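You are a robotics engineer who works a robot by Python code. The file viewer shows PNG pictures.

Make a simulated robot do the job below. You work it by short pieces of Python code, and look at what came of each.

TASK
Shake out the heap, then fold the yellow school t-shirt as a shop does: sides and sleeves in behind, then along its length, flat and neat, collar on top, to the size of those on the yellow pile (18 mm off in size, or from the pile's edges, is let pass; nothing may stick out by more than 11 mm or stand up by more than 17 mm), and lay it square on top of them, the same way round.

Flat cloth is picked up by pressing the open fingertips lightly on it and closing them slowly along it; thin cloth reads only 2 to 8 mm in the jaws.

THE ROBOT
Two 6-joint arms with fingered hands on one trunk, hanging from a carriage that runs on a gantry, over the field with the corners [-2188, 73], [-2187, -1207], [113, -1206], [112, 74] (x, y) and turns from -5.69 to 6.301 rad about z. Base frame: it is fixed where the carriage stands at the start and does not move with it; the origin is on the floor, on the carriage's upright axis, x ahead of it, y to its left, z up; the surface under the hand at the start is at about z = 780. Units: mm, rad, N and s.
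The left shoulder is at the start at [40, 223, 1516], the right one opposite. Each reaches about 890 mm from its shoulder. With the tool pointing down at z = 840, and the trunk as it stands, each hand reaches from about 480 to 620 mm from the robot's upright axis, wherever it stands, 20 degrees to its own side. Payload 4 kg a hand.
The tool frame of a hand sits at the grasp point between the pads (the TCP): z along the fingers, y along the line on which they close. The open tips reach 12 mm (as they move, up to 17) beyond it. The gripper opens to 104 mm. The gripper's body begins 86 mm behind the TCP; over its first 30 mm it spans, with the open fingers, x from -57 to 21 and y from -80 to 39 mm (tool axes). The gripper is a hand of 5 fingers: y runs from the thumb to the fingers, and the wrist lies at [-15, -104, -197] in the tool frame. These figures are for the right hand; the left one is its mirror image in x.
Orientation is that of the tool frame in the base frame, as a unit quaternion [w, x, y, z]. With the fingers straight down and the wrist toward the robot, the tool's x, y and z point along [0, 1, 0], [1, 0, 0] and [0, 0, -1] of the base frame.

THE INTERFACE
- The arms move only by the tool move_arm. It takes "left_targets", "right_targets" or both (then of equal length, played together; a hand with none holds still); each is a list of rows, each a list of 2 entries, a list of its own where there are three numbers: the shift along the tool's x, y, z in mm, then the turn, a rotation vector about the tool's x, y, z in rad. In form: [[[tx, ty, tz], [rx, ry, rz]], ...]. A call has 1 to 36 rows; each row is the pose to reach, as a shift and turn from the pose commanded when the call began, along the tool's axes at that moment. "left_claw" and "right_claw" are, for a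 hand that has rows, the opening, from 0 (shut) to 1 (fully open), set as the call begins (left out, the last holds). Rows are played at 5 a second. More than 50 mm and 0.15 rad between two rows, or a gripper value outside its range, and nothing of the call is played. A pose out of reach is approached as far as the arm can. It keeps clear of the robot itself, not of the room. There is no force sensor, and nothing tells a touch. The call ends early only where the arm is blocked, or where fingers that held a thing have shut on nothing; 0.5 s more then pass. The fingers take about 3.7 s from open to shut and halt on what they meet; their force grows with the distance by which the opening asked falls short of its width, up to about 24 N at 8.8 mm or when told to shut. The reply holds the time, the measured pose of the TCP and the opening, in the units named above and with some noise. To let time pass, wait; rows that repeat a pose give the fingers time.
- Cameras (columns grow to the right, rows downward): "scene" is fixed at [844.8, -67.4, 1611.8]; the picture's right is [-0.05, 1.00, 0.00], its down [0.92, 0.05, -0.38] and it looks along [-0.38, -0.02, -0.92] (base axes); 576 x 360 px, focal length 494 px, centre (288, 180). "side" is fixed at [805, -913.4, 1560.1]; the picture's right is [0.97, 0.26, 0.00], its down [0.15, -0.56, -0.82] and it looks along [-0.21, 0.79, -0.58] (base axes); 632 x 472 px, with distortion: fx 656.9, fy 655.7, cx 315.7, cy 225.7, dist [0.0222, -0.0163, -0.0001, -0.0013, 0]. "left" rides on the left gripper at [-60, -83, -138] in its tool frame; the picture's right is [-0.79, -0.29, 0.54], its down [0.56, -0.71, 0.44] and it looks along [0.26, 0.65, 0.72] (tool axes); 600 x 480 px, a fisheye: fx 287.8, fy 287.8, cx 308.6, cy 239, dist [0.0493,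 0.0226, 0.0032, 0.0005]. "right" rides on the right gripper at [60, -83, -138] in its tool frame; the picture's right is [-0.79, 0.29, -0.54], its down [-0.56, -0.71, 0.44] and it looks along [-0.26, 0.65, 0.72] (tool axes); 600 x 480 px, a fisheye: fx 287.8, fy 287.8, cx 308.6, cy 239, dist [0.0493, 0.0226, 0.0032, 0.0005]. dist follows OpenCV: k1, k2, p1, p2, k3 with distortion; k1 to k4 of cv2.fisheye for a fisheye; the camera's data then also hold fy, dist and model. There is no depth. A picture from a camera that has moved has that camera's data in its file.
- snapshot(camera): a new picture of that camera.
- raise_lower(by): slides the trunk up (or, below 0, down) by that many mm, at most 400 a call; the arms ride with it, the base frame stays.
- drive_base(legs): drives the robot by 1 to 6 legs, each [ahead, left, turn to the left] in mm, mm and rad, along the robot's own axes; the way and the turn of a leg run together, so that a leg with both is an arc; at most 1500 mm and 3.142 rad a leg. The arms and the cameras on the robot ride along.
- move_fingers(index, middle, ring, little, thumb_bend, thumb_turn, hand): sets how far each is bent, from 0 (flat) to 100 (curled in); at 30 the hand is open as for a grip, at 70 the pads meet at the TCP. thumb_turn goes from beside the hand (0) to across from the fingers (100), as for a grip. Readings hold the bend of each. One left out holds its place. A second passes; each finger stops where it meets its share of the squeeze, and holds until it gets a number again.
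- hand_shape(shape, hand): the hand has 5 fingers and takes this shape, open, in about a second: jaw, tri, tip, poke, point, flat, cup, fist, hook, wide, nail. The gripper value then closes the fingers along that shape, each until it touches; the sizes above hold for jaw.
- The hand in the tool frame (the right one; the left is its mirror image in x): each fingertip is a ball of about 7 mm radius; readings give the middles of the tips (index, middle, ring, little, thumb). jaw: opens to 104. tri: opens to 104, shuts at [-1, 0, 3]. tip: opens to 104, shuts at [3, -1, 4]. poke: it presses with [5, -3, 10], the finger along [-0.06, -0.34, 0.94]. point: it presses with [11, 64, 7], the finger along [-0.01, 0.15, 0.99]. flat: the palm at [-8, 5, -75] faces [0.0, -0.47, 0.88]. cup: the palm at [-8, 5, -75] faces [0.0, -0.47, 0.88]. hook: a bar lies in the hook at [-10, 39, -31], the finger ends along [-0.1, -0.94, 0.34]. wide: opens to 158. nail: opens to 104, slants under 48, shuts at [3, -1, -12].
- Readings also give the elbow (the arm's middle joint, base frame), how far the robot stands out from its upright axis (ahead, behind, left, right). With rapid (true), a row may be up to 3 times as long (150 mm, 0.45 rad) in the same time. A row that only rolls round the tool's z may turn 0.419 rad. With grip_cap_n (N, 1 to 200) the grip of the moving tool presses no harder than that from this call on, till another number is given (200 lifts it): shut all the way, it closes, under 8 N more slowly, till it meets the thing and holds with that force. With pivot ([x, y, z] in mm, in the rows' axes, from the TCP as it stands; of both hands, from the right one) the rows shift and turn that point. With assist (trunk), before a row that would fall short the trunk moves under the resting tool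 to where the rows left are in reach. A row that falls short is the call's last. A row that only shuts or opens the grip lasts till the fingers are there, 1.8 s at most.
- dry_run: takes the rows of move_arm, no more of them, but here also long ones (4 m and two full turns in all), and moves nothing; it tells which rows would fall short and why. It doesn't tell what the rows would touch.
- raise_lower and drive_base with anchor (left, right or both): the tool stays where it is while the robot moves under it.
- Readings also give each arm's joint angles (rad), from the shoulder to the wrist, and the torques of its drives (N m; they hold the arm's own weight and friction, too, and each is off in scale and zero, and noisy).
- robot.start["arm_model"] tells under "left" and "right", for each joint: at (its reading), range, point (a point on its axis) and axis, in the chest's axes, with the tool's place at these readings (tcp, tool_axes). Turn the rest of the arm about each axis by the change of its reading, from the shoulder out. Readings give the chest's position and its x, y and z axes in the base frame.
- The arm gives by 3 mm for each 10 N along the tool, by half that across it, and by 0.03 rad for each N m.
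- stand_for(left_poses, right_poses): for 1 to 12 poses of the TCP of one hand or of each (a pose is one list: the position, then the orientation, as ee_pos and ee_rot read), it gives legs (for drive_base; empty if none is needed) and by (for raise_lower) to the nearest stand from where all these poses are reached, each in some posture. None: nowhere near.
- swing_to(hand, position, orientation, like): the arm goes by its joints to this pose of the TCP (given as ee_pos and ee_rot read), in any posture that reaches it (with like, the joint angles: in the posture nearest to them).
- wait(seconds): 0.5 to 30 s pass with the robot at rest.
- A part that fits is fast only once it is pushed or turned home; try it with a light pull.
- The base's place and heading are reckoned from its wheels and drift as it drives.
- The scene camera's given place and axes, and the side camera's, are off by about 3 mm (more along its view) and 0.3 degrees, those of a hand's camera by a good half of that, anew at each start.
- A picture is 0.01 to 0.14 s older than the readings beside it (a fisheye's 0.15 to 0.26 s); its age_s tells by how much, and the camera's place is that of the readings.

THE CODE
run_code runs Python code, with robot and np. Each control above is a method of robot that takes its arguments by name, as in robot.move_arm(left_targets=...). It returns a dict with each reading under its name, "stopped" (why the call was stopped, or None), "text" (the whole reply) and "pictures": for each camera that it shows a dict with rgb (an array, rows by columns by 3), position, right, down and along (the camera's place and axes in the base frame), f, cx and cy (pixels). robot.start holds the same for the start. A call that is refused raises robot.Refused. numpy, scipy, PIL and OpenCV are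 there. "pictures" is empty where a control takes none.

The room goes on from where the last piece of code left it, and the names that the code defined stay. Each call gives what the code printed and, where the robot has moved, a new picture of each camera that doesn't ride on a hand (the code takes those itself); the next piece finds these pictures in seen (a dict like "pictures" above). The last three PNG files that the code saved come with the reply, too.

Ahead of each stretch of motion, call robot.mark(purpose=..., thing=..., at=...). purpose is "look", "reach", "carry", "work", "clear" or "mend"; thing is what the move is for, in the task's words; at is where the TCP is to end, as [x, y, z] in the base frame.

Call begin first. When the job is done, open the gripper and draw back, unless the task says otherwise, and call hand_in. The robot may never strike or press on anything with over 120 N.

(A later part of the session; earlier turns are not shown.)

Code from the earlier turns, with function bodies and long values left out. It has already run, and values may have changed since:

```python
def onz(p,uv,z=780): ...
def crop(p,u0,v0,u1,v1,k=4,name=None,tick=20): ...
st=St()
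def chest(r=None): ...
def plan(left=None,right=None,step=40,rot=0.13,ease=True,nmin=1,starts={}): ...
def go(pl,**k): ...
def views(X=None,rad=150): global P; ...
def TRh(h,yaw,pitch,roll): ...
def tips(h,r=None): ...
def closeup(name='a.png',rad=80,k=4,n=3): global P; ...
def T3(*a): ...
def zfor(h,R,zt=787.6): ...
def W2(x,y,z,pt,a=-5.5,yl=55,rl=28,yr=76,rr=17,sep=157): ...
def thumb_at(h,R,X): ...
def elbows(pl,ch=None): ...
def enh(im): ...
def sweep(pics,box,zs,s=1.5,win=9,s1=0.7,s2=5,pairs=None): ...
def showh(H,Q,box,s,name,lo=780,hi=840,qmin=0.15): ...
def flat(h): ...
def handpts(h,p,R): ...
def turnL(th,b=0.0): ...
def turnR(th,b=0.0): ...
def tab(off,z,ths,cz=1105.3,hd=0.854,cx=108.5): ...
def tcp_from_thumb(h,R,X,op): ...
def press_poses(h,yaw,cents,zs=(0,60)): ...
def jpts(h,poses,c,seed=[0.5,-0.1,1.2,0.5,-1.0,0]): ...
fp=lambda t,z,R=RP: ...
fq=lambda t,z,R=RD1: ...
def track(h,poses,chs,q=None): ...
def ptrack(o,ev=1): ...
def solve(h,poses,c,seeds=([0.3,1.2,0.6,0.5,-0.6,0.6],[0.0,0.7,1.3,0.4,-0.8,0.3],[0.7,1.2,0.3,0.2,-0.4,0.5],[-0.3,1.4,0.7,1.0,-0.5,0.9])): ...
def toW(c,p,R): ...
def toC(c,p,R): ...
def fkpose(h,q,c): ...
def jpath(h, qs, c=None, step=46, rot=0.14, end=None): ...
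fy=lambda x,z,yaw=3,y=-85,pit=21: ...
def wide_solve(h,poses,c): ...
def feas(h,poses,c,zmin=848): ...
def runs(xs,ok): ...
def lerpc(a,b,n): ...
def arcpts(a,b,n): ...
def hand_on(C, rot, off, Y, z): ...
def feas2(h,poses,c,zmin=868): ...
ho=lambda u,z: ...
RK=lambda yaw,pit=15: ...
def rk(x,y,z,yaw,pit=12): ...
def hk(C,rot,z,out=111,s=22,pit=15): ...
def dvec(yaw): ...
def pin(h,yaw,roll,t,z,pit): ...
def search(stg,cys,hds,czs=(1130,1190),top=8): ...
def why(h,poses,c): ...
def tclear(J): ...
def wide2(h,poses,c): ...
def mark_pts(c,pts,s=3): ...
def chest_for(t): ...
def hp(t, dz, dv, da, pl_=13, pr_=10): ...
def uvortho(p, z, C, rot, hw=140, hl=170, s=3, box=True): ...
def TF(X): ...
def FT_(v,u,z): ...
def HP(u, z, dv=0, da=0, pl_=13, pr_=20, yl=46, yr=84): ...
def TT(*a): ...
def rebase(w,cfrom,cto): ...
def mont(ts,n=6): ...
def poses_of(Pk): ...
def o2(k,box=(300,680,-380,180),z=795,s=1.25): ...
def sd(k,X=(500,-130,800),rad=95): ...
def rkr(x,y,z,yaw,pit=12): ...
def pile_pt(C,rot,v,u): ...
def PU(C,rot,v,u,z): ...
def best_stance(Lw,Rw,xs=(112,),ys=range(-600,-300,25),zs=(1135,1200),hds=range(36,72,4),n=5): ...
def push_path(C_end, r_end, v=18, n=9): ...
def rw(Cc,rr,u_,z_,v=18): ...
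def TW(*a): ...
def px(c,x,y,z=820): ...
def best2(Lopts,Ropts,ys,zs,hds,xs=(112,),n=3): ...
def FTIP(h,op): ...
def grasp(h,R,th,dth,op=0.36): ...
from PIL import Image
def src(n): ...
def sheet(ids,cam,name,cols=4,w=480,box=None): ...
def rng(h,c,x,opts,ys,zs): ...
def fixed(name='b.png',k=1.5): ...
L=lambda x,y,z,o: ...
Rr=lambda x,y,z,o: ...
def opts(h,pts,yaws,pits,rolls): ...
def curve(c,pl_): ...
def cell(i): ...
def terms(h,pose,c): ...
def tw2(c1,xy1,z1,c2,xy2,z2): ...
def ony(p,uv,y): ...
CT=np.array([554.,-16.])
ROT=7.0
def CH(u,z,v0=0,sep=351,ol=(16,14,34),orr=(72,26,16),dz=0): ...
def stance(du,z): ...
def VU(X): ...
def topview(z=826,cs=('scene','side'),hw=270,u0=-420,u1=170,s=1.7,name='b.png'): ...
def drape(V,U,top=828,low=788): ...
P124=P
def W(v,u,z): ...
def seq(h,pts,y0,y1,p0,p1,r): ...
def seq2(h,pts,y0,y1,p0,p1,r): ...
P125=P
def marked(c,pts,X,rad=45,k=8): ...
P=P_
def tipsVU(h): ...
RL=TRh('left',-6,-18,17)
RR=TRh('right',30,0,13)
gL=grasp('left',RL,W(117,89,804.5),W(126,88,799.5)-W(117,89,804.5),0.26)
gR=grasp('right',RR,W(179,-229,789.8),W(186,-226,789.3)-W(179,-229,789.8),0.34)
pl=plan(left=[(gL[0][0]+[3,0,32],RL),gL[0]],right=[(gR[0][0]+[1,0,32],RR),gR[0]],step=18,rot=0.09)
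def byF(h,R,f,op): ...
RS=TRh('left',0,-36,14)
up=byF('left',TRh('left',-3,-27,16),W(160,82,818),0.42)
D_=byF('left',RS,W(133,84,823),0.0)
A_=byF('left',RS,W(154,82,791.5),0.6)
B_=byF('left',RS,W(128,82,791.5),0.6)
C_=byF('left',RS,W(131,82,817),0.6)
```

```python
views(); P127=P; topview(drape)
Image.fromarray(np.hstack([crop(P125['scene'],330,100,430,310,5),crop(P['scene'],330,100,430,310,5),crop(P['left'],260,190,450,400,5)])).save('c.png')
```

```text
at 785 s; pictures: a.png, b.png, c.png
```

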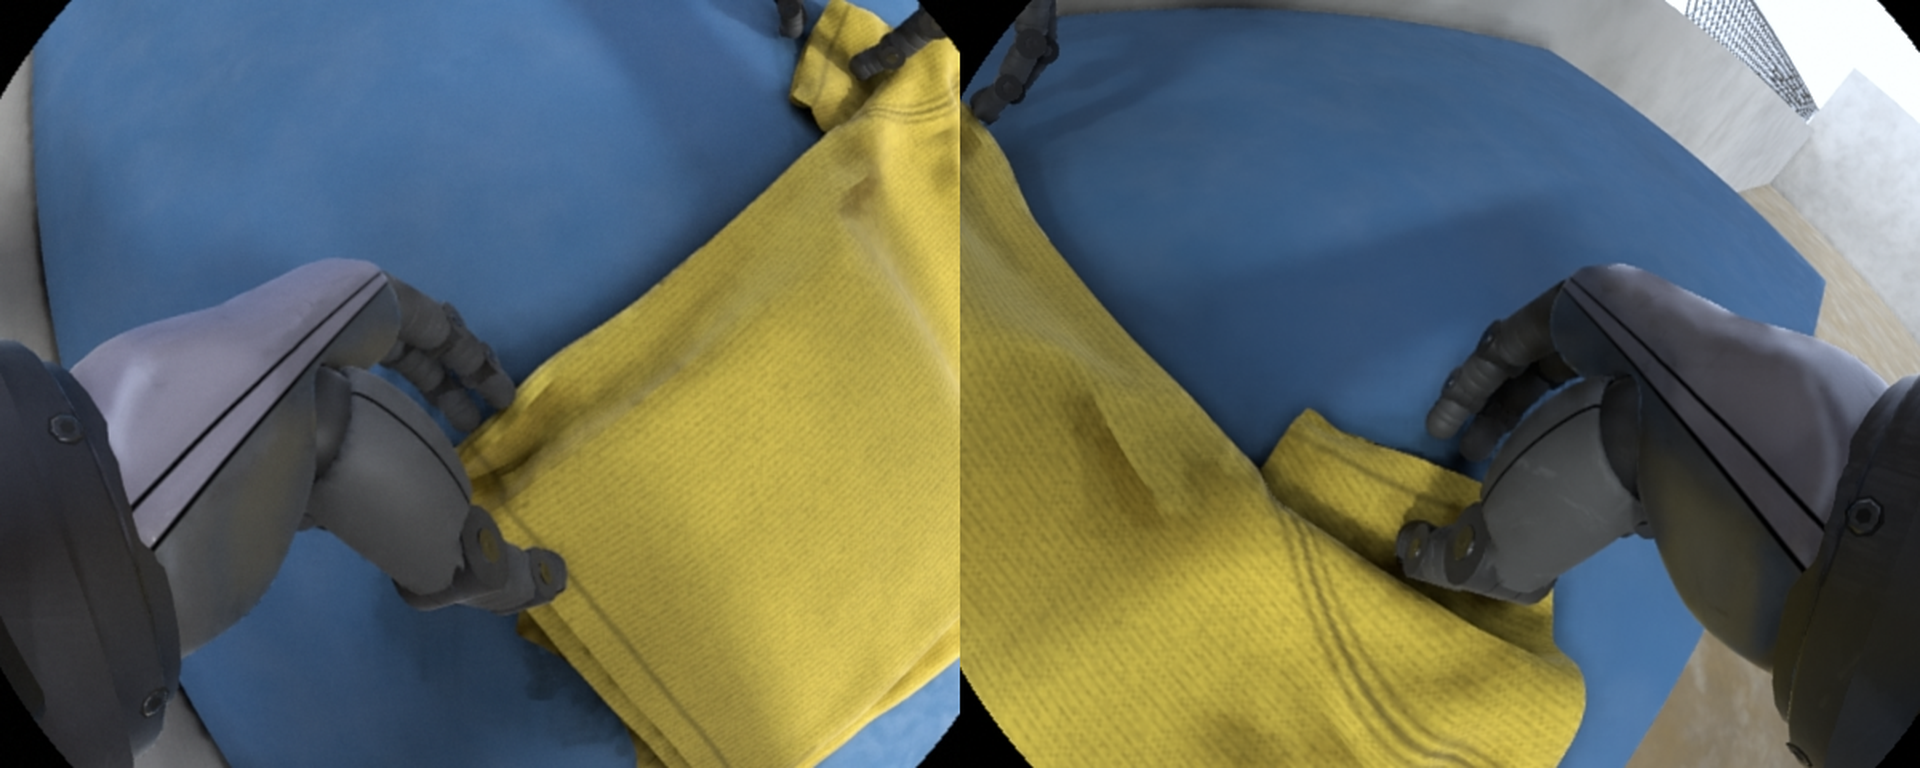

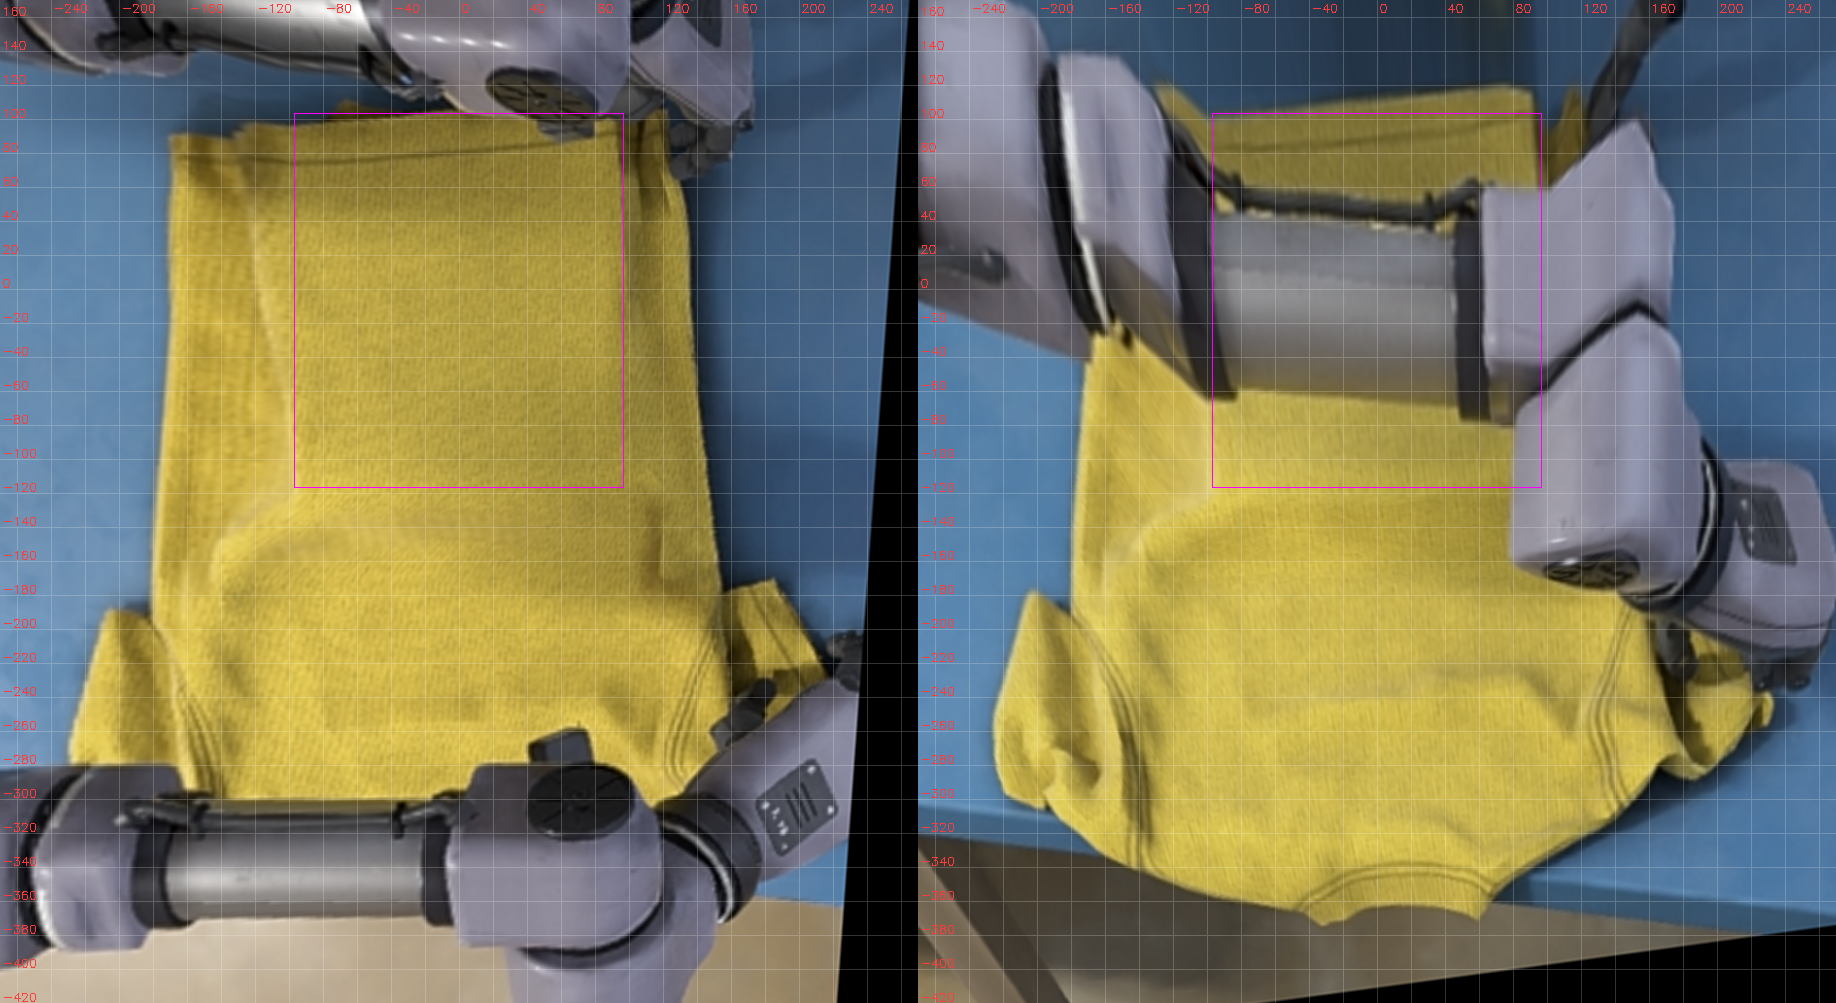

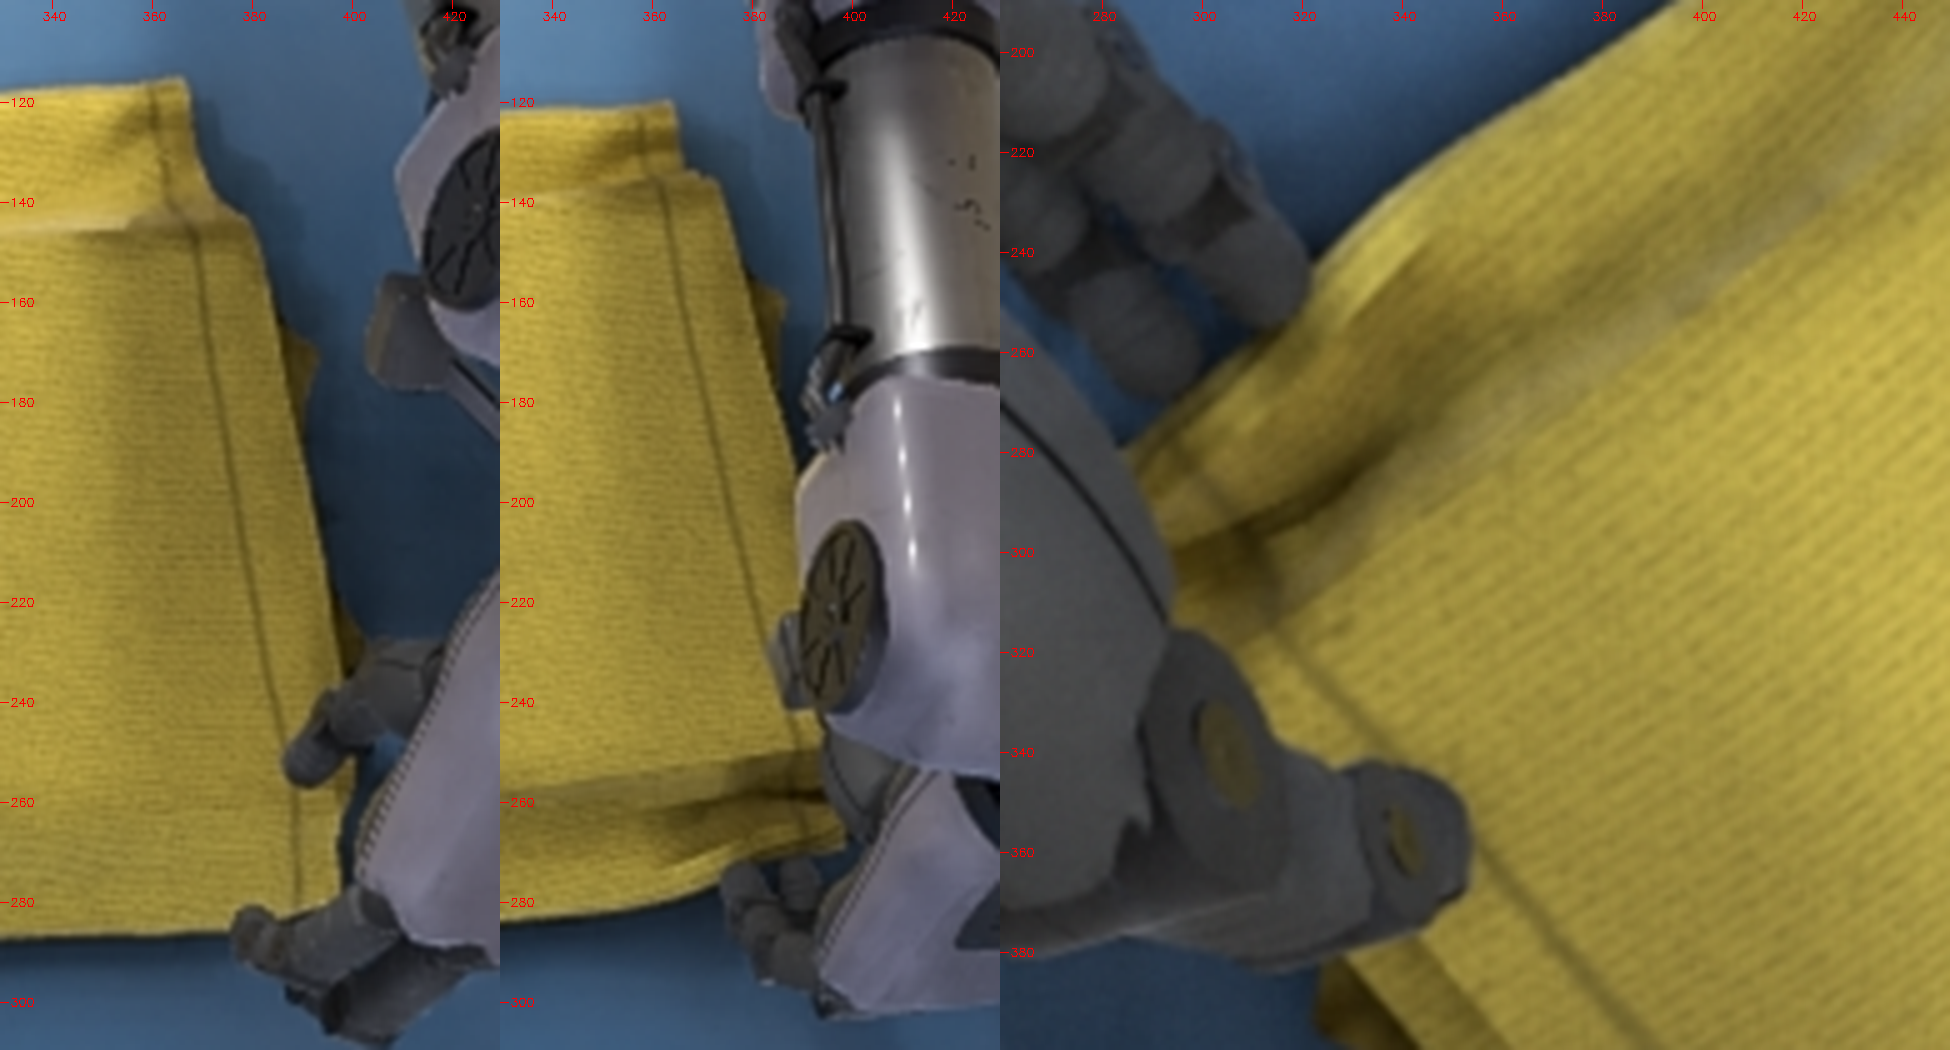

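```python
def oz(c,uv,z): return VU(onz(P[c],np.array(uv,float),z))
print('T far edge',oz('scene',(390,250.5),828),oz('scene',(330,257),828),oz('side',(363,226),828),oz('left',(314,313),828),oz('left',(440,222),828))
print('T near edge',oz('scene',(361,136),828),oz('scene',(330,139),828))
print('hem stitch',oz('scene',(362,140),829),oz('scene',(388,236),829),oz('left',(315,316),829),oz('left',(386,398),829))
print('peak near',oz('scene',(386.5,159),815),'was',VU(onz(P125['scene'],np.array((393,169.)),815)),'far was',VU(onz(P124['scene'],np.array((405,229.)),815)),'far now',oz('left',(323,395),815))
for nm,a in [('corner',(('scene',398,269),('side',378,237))),('ridge top',(('scene',397,264),('side',375,230))),('stitch at edge',(('scene',390.5,269),('left',292,275))),('stitch valley',(('scene',389,259),('left',308,296))),('stitch T edge',(('scene',388,251),('left',314,314)))]:
    X,e=T3(*a); print(nm,VU(X),np.round(e,1))
Image.fromarray(np.hstack([crop(P['side'],345,205,405,255,14),crop(P['right'],0,40,70,120,9)[:700]])).save('a.png')
```

```text
T far edge [ 94.3  92.8 828. ] [ 97.9  -5.3 828. ] [ 90.3 114.4 828. ] [ 93.   93.4 828. ] [ 97.7  -9.  828. ]
T near edge [-116.1   72.7  828. ] [-114.1   17.   828. ]
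hem stitch [-107.5   73.2  829. ] [ 70.2  92.9 829. ] [ 91.1  93.8 829. ] [ 14.8  84.4 829. ]
peak near [-73.9 114.6 815. ] was [-53.8 123.1 815. ] far was [ 56.5 126.4 815. ] far now [ 34.1 124.5 815. ]
corner [121.2 105.1 811.2] [0.6 0.6]
ridge top [115.7 100.4 830.1] [1.7 1.7]
stitch at edge [121.8  93.3 814.8] [1.3 1.3]
stitch valley [102.5  94.8 803.2] [0.2 0.2]
stitch T edge [ 86.7  99.2 791.9] [1.7 1.7]
at 785 s; pictures: a.png
```

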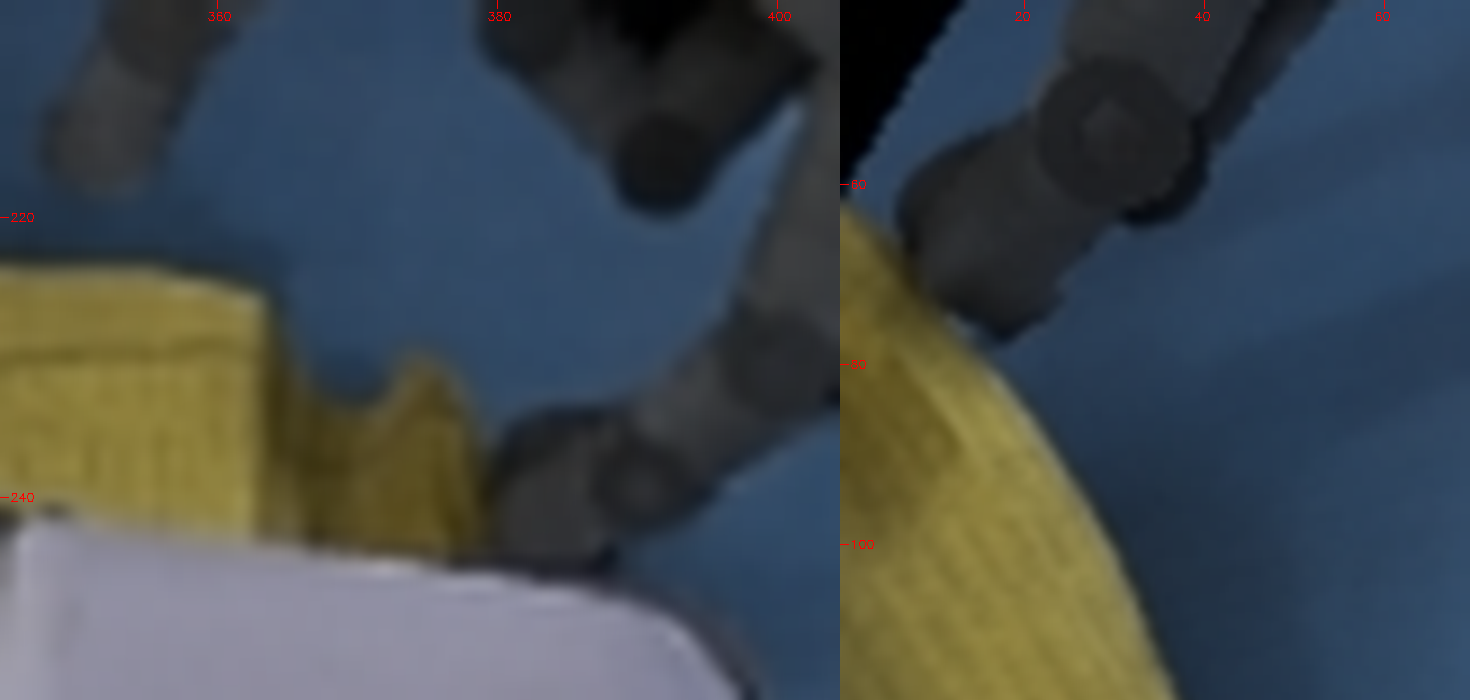

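```python
RS2=TRh('left',0,-26,14)
E1=byF('left',RS2,W(132,86,810.5),0.15); E2=byF('left',RS2,W(123,86,811),0.0)
print([VU(t).tolist() for t in FTIP('left',0.15)@E1[1].T+E1[0]],[VU(t).tolist() for t in FTIP('left',0)@E2[1].T+E2[0]])
robot.mark(purpose='reach',thing='far hem corner and far cuff of the yellow school t-shirt',at=E2[0].round().tolist())
go(plan(left=[E1],nmin=10,ease=False),lc=0.15)
go(plan(left=[E2],right=[gR[1]],nmin=7,ease=False),lc=0.0,rc=0.0)
print(tipsVU('left'),tipsVU('right'))
CT0,ROT0=CT.copy(),ROT
CT=np.array([542.4,-22.7]); ROT=11.0
l0=VU(st.cmd['left'][0]); r0=VU(st.cmd['right'][0]); print(l0,r0)
robot.mark(purpose='work',thing='fold the far side and sleeve of the yellow school t-shirt in',at=W(r0[0]+28,r0[1],822).round().tolist())
go(plan(left=[(W(l0[0]+14,l0[1],838),TRh('left',2,-22,14))],right=[(W(r0[0]+10,r0[1],806),RR),(W(r0[0]+30,r0[1]+2,820),RR)],step=9))
views(); P128=P; topview(drape); print(st.r['left_fingertips'],st.r['right_fingertips'])
```

```text
[[131.8, 76.8, 812.4], [132.2, 95.2, 808.6], [105.6, 88.6, 824.8]] [[122.8, 76.8, 812.9], [123.2, 95.2, 809.1], [110.5, 86.9, 818.5]]
left n 10 maxerr 0.0  body 0.16@9 lim 0.29 |q5| 1.55 dq 0.02 elb y<85 z>1021 wr y<148 z>1035 end [ 0.53 -0.11  1.22  0.1  -1.55  0.13]
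t 787.1 stopped None chest [ 111.6   -113.8   1300.       0.053]
  left [663.4  85.8 820.8] err [ 0.3  0.2 -0.1] rot err 0.005 w 15.6 q [ 0.54 -0.11  0.    1.21  0.1  -1.55  0.13] elb [341.9, 85.0, 1021.0]
  right [ 782.8 -209.7  794.6] err [ 1.1 -0.2  1.7] rot err 0.005 w 36.1 q [ 0.73 -0.08  0.    0.77  0.44 -1.   -0.5 ] elb [413.0, -293.0, 1065.0]
left n 7 maxerr 0.0  body 0.16@6 lim 0.29 |q5| 1.55 dq 0.01 elb y<84 z>1019 wr y<148 z>1032 end [ 0.52 -0.11  1.22  0.1  -1.55  0.13]
right n 7 maxerr 0.0  body 0.25@6 lim 0.32 |q5| 1.01 dq 0.01 elb y<-294 z>1053 wr y<-314 z>981 end [ 0.68 -0.07  0.85  0.44 -1.04 -0.49]
t 789.0 stopped None chest [ 112.    -113.6   1300.1      0.053]
  left [662.   85.2 818.7] err [0.8 0.7 0.7] rot err 0.005 w 0.0 q [ 0.53 -0.11  0.    1.22  0.1  -1.55  0.13] elb [340.0, 84.0, 1020.0]
  right [ 774.8 -214.1  795.2] err [1.8 0.4 2.8] rot err 0.004 w 0.0 q [ 0.68 -0.08  0.    0.86  0.43 -1.04 -0.49] elb [402.0, -295.0, 1053.0]
[[120.7  80.3 815.1]
 [120.1  96.6 812.5]
 [112.7  86.8 818.4]] [[ 196.  -215.9  792. ]
 [ 203.4 -229.4  788.3]
 [ 184.9 -227.2  790.1]]
[137.1  82.6 818. ] [ 189.8 -232.3  792.4]
left n 6 maxerr 0.0  body 0.15@5 lim 0.29 |q5| 1.53 dq 0.02 elb y<84 z>1018 wr y<149 z>1035 end [ 0.52 -0.11  1.29  0.09 -1.53  0.16]
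right n 6 maxerr 0.0  body 0.25@0 lim 0.32 |q5| 1.02 dq 0.05 elb y<-292 z>1054 wr y<-310 z>985 end [ 0.82 -0.08  0.69  0.44 -1.02 -0.49]
t 790.8 stopped None chest [ 111.3   -113.7   1300.       0.053]
  left [674.8  87.8 838.3] err [-0.2  0.6  0.3] rot err 0.008 w 0.0 q [ 0.52 -0.11  0.    1.29  0.09 -1.54  0.15] elb [339.0, 83.0, 1019.0]
  right [ 801.8 -206.6  819.8] err [-0.3  0.2 -0.2] rot err 0.003 w 0.0 q [ 0.82 -0.08  0.    0.69  0.44 -1.01 -0.49] elb [432.0, -292.0, 1087.0]
[[-6.0, 3.4, 3.9], [10.4, 2.2, 3.4], [27.5, -6.3, -60.5], [41.7, -8.3, -66.6], [-0.5, -5.9, 3.4]] [[5.1, -0.1, 2.7], [-9.7, 3.6, 3.7], [-26.8, -3.6, -66.1], [-43.5, -6.6, -70.8], [-2.4, -8.8, 4.4]]
at 791 s; pictures: scene, side, a.png, b.png
```

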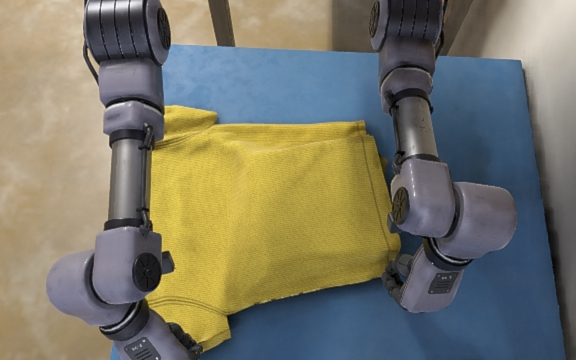

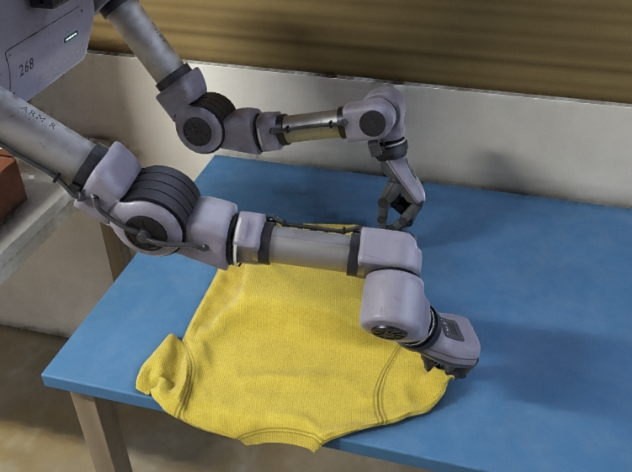

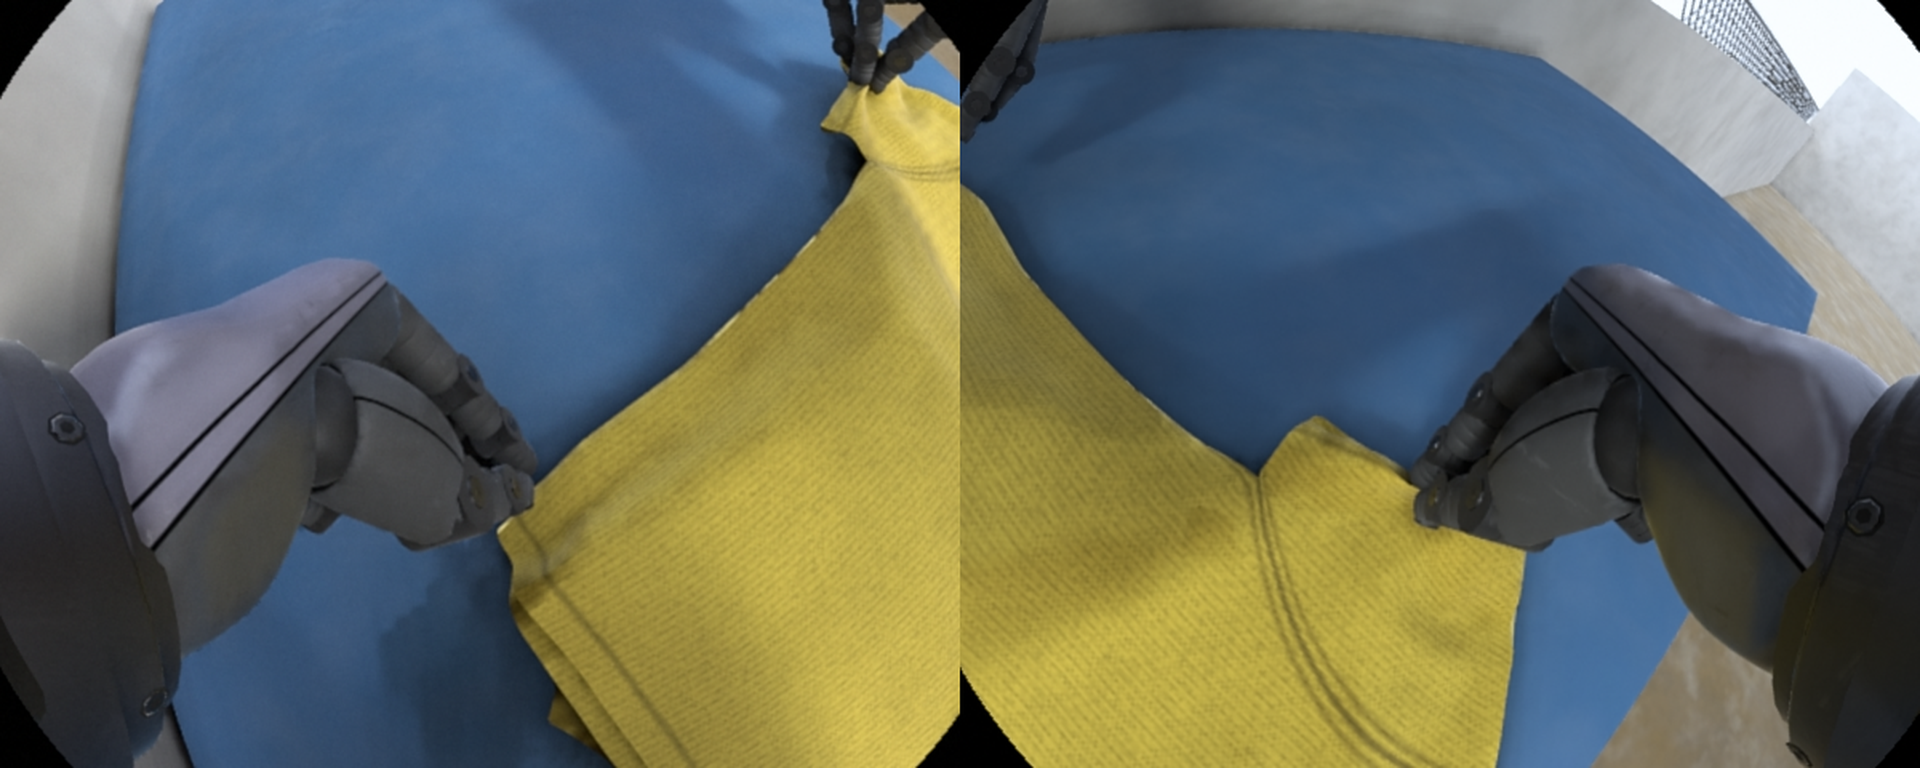

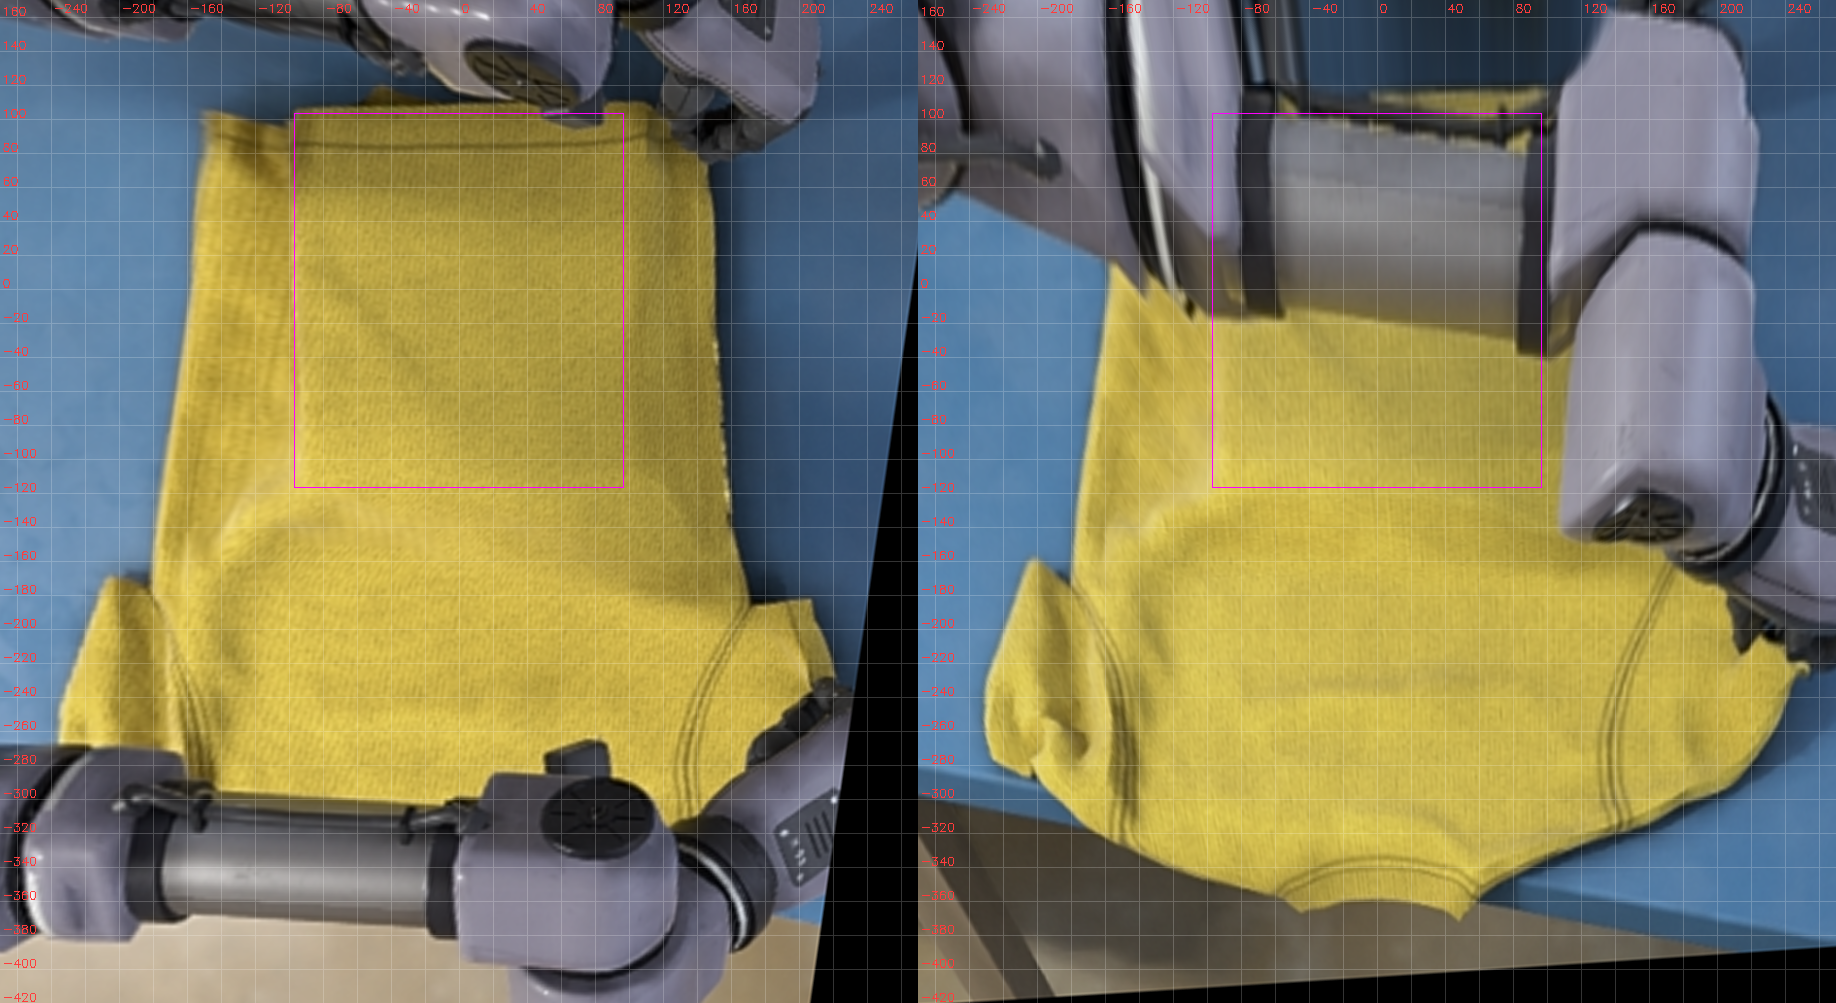

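```python
RL=TRh('left',2,-4,14)
hv=byF('left',RL,W(170,58,852),0.33)
robot.mark(purpose='mend',thing='far hem corner of the yellow school t-shirt (pinch missed)',at=hv[0].round().tolist())
go(plan(left=[hv],step=10,rot=0.06,nmin=6),lc=0.33)
views(); P129=P; print(tipsVU('left'))
Image.fromarray(np.hstack([crop(P['left'],250,220,430,420,5),crop(P['scene'],320,220,420,320,10)])).save('b.png')
topview(lambda V,U: np.where(V<104,828.,np.maximum(828-(V-104)*0.7,800)),cs=('left','scene'),hw=200,u0=-60,u1=140,s=2.4,name='c.png')
```

```text
left n 7 maxerr 0.0  body 0.02@6 lim 0.21 |q5| 1.33 dq 0.06 elb y<81 z>990 wr y<147 z>1052 end [ 0.33 -0.19  1.59  0.02 -1.33  0.08]
t 792.6 stopped None chest [ 111.2   -113.7   1300.       0.053]
  left [674.   67.1 858.5] err [-0.4  1.1  0.5] rot err 0.005 w 32.3 q [ 0.32 -0.19  0.    1.59  0.03 -1.33  0.08] elb [279.0, 54.0, 989.0]
  right [ 801.6 -206.8  819.6] err [-0.5  0.  -0.4] rot err 0.003 w 0.0 q [ 0.82 -0.08  0.    0.69  0.44 -1.01 -0.49] elb [432.0, -292.0, 1087.0]
[[168.   50.8 855.1]
 [170.9  67.5 850.2]
 [121.7  67.  856.8]]
at 793 s; pictures: scene, side, a.png, b.png, c.png
```

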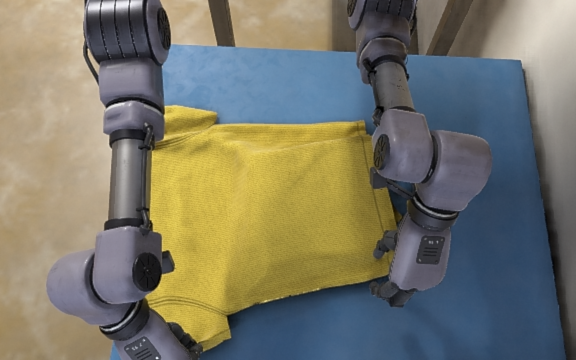

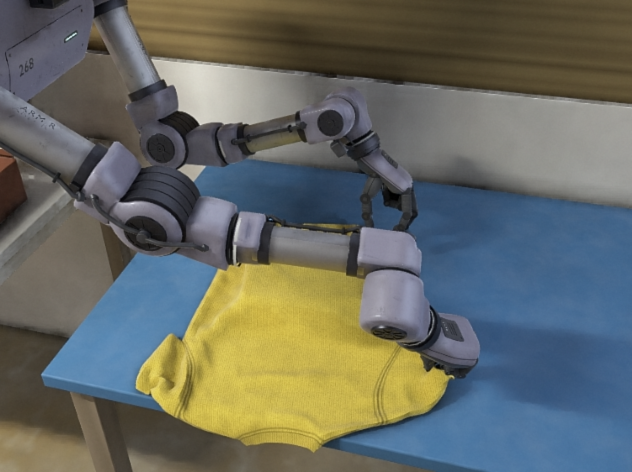

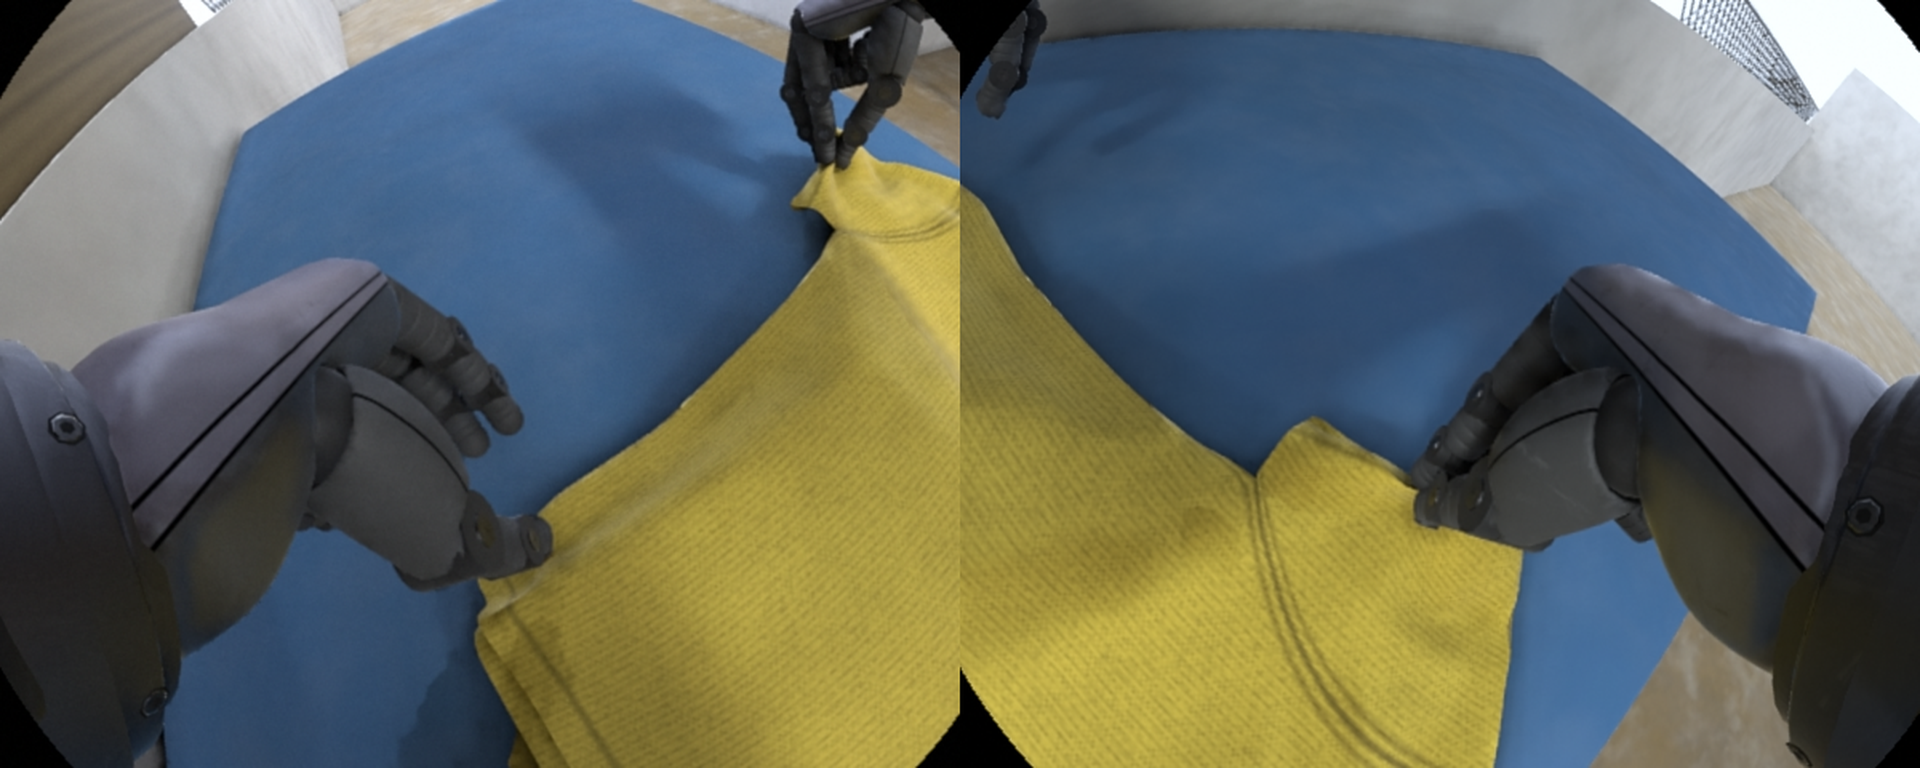

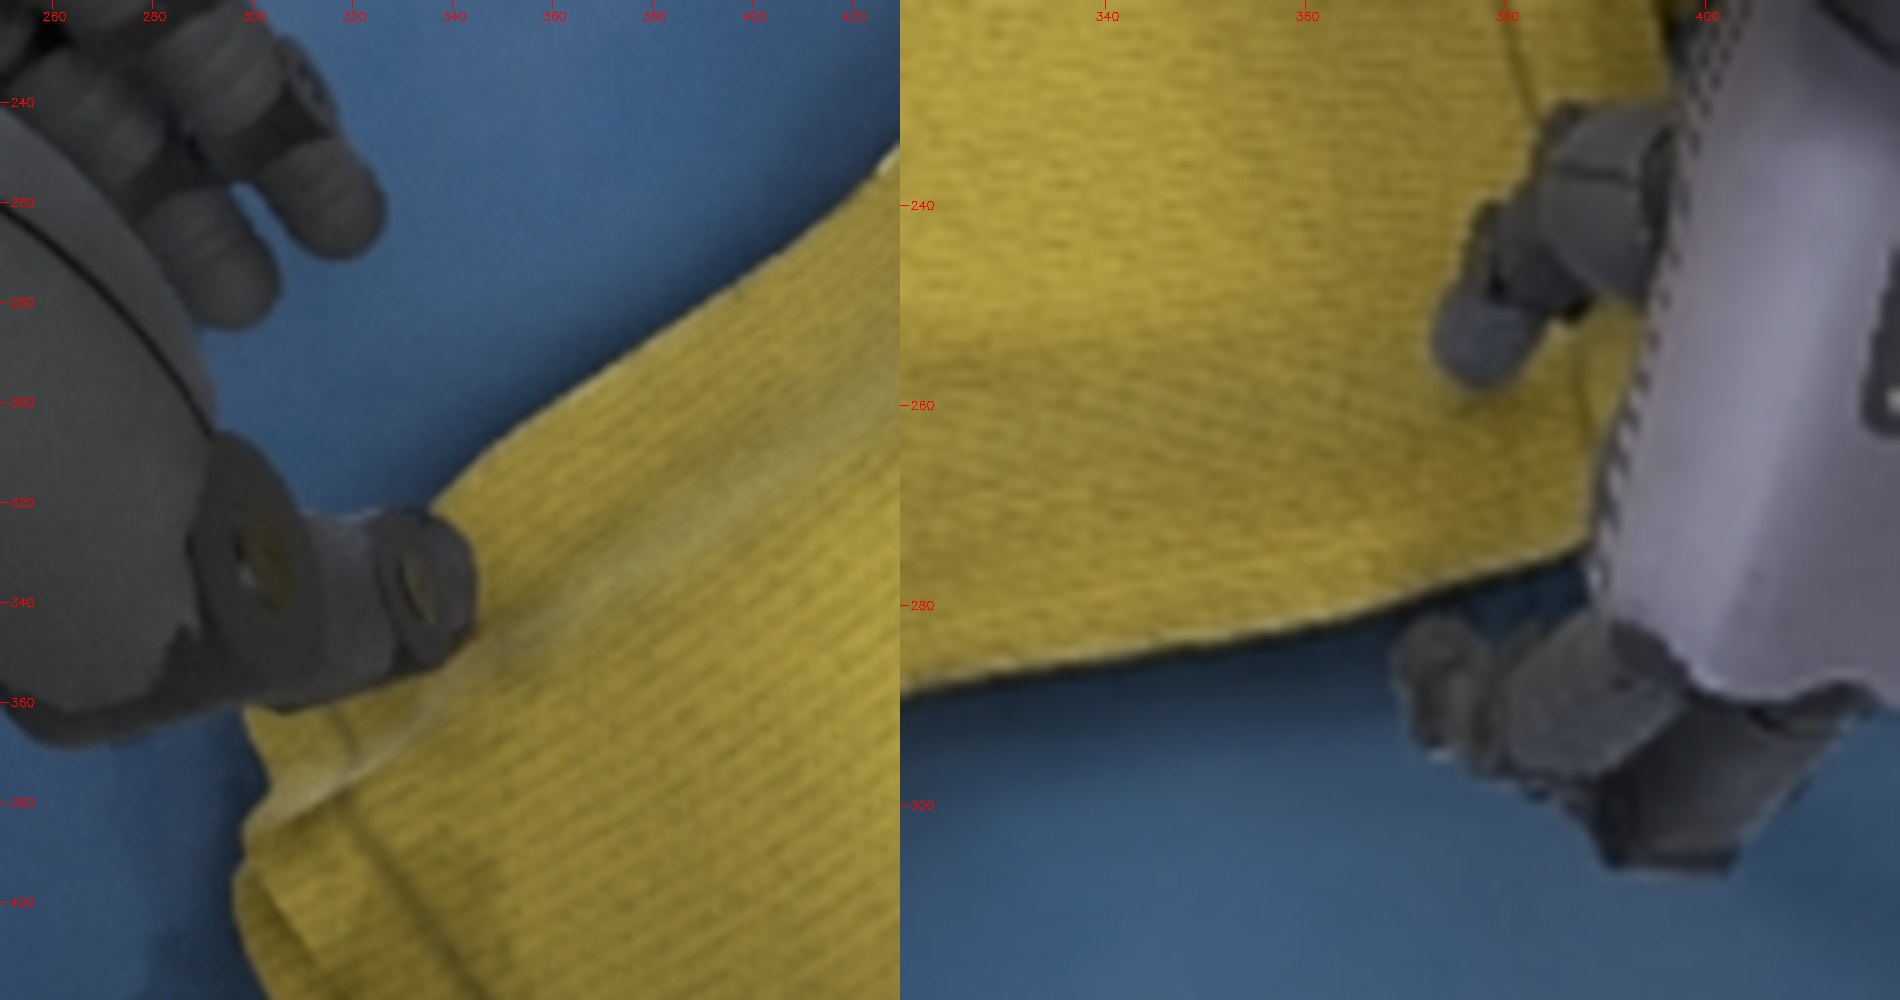

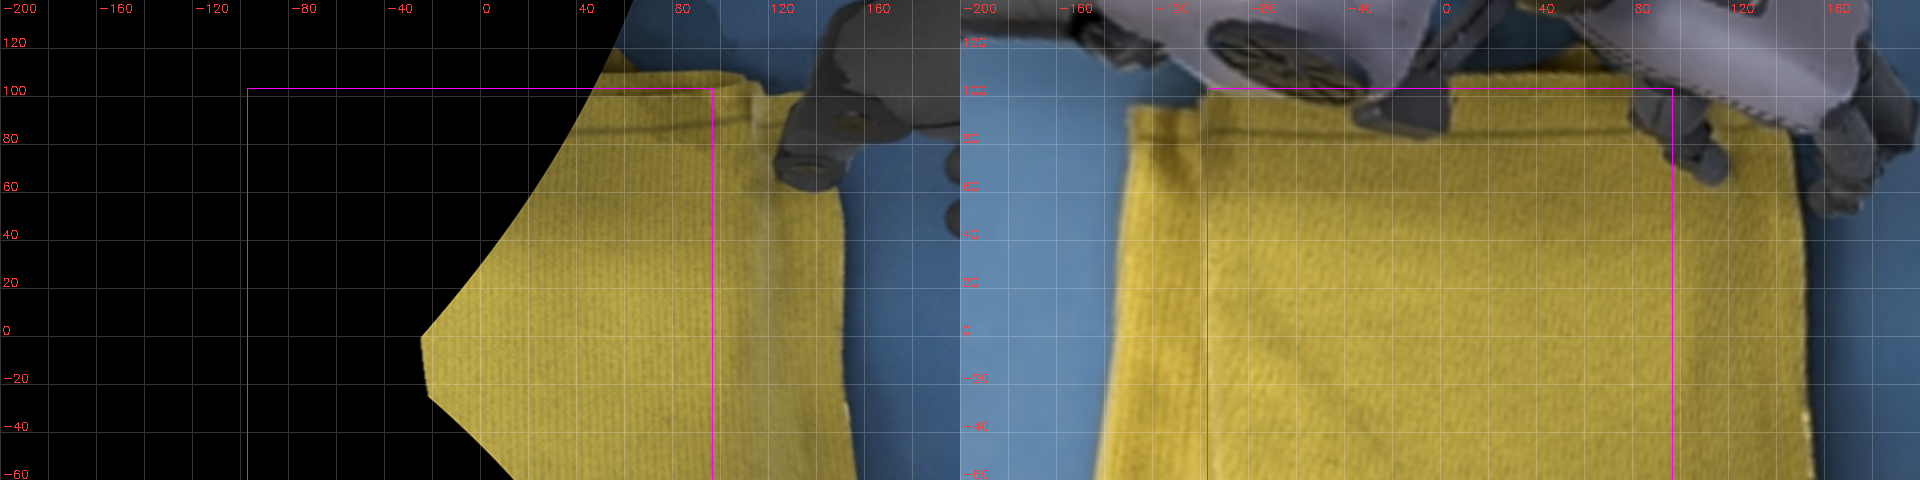

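```python
RL=TRh('left',-2,-13,13)
gL=grasp('left',RL,W(121,60,811.5),W(121.5,60,811.5)-W(121,60,811.5),0.33)
print([VU(t).tolist() for t in FTIP('left',0.33)@RL.T+gL[0][0]],[VU(t).tolist() for t in FTIP('left',0)@RL.T+gL[1][0]])
go(plan(left=[(gL[0][0]+[2,0,22],RL),gL[0]],step=10,rot=0.06))
print(tipsVU('left'))
P130=closeup('b.png')
```

```text
[[165.6, 40.9, 801.2], [168.9, 59.0, 797.4], [121.0, 60.0, 811.5]] [[133.5, 48.5, 809.0], [136.8, 66.6, 805.1], [121.5, 60.0, 811.5]]
left n 7 maxerr 0.0  body 0.02@0 lim 0.21 |q5| 1.34 dq 0.06 elb y<60 z>992 wr y<124 z>1016 end [ 0.41 -0.17  1.34  0.04 -1.34  0.05]
t 794.4 stopped None chest [ 111.3   -113.7   1300.       0.053]
  left [674.3  59.6 809.5] err [-0.2  0.5  0.5] rot err 0.005 w 32.3 q [ 0.41 -0.18  0.    1.34  0.04 -1.34  0.04] elb [306.0, 60.0, 1002.0]
  right [ 801.9 -206.9  819.7] err [-0.2 -0.1 -0.3] rot err 0.004 w 0.0 q [ 0.82 -0.08  0.    0.69  0.44 -1.01 -0.49] elb [432.0, -292.0, 1087.0]
[[165.1  42.2 802.3]
 [168.6  58.9 797.9]
 [121.   61.3 811.7]]
at 794 s; pictures: scene, side, b.png
```

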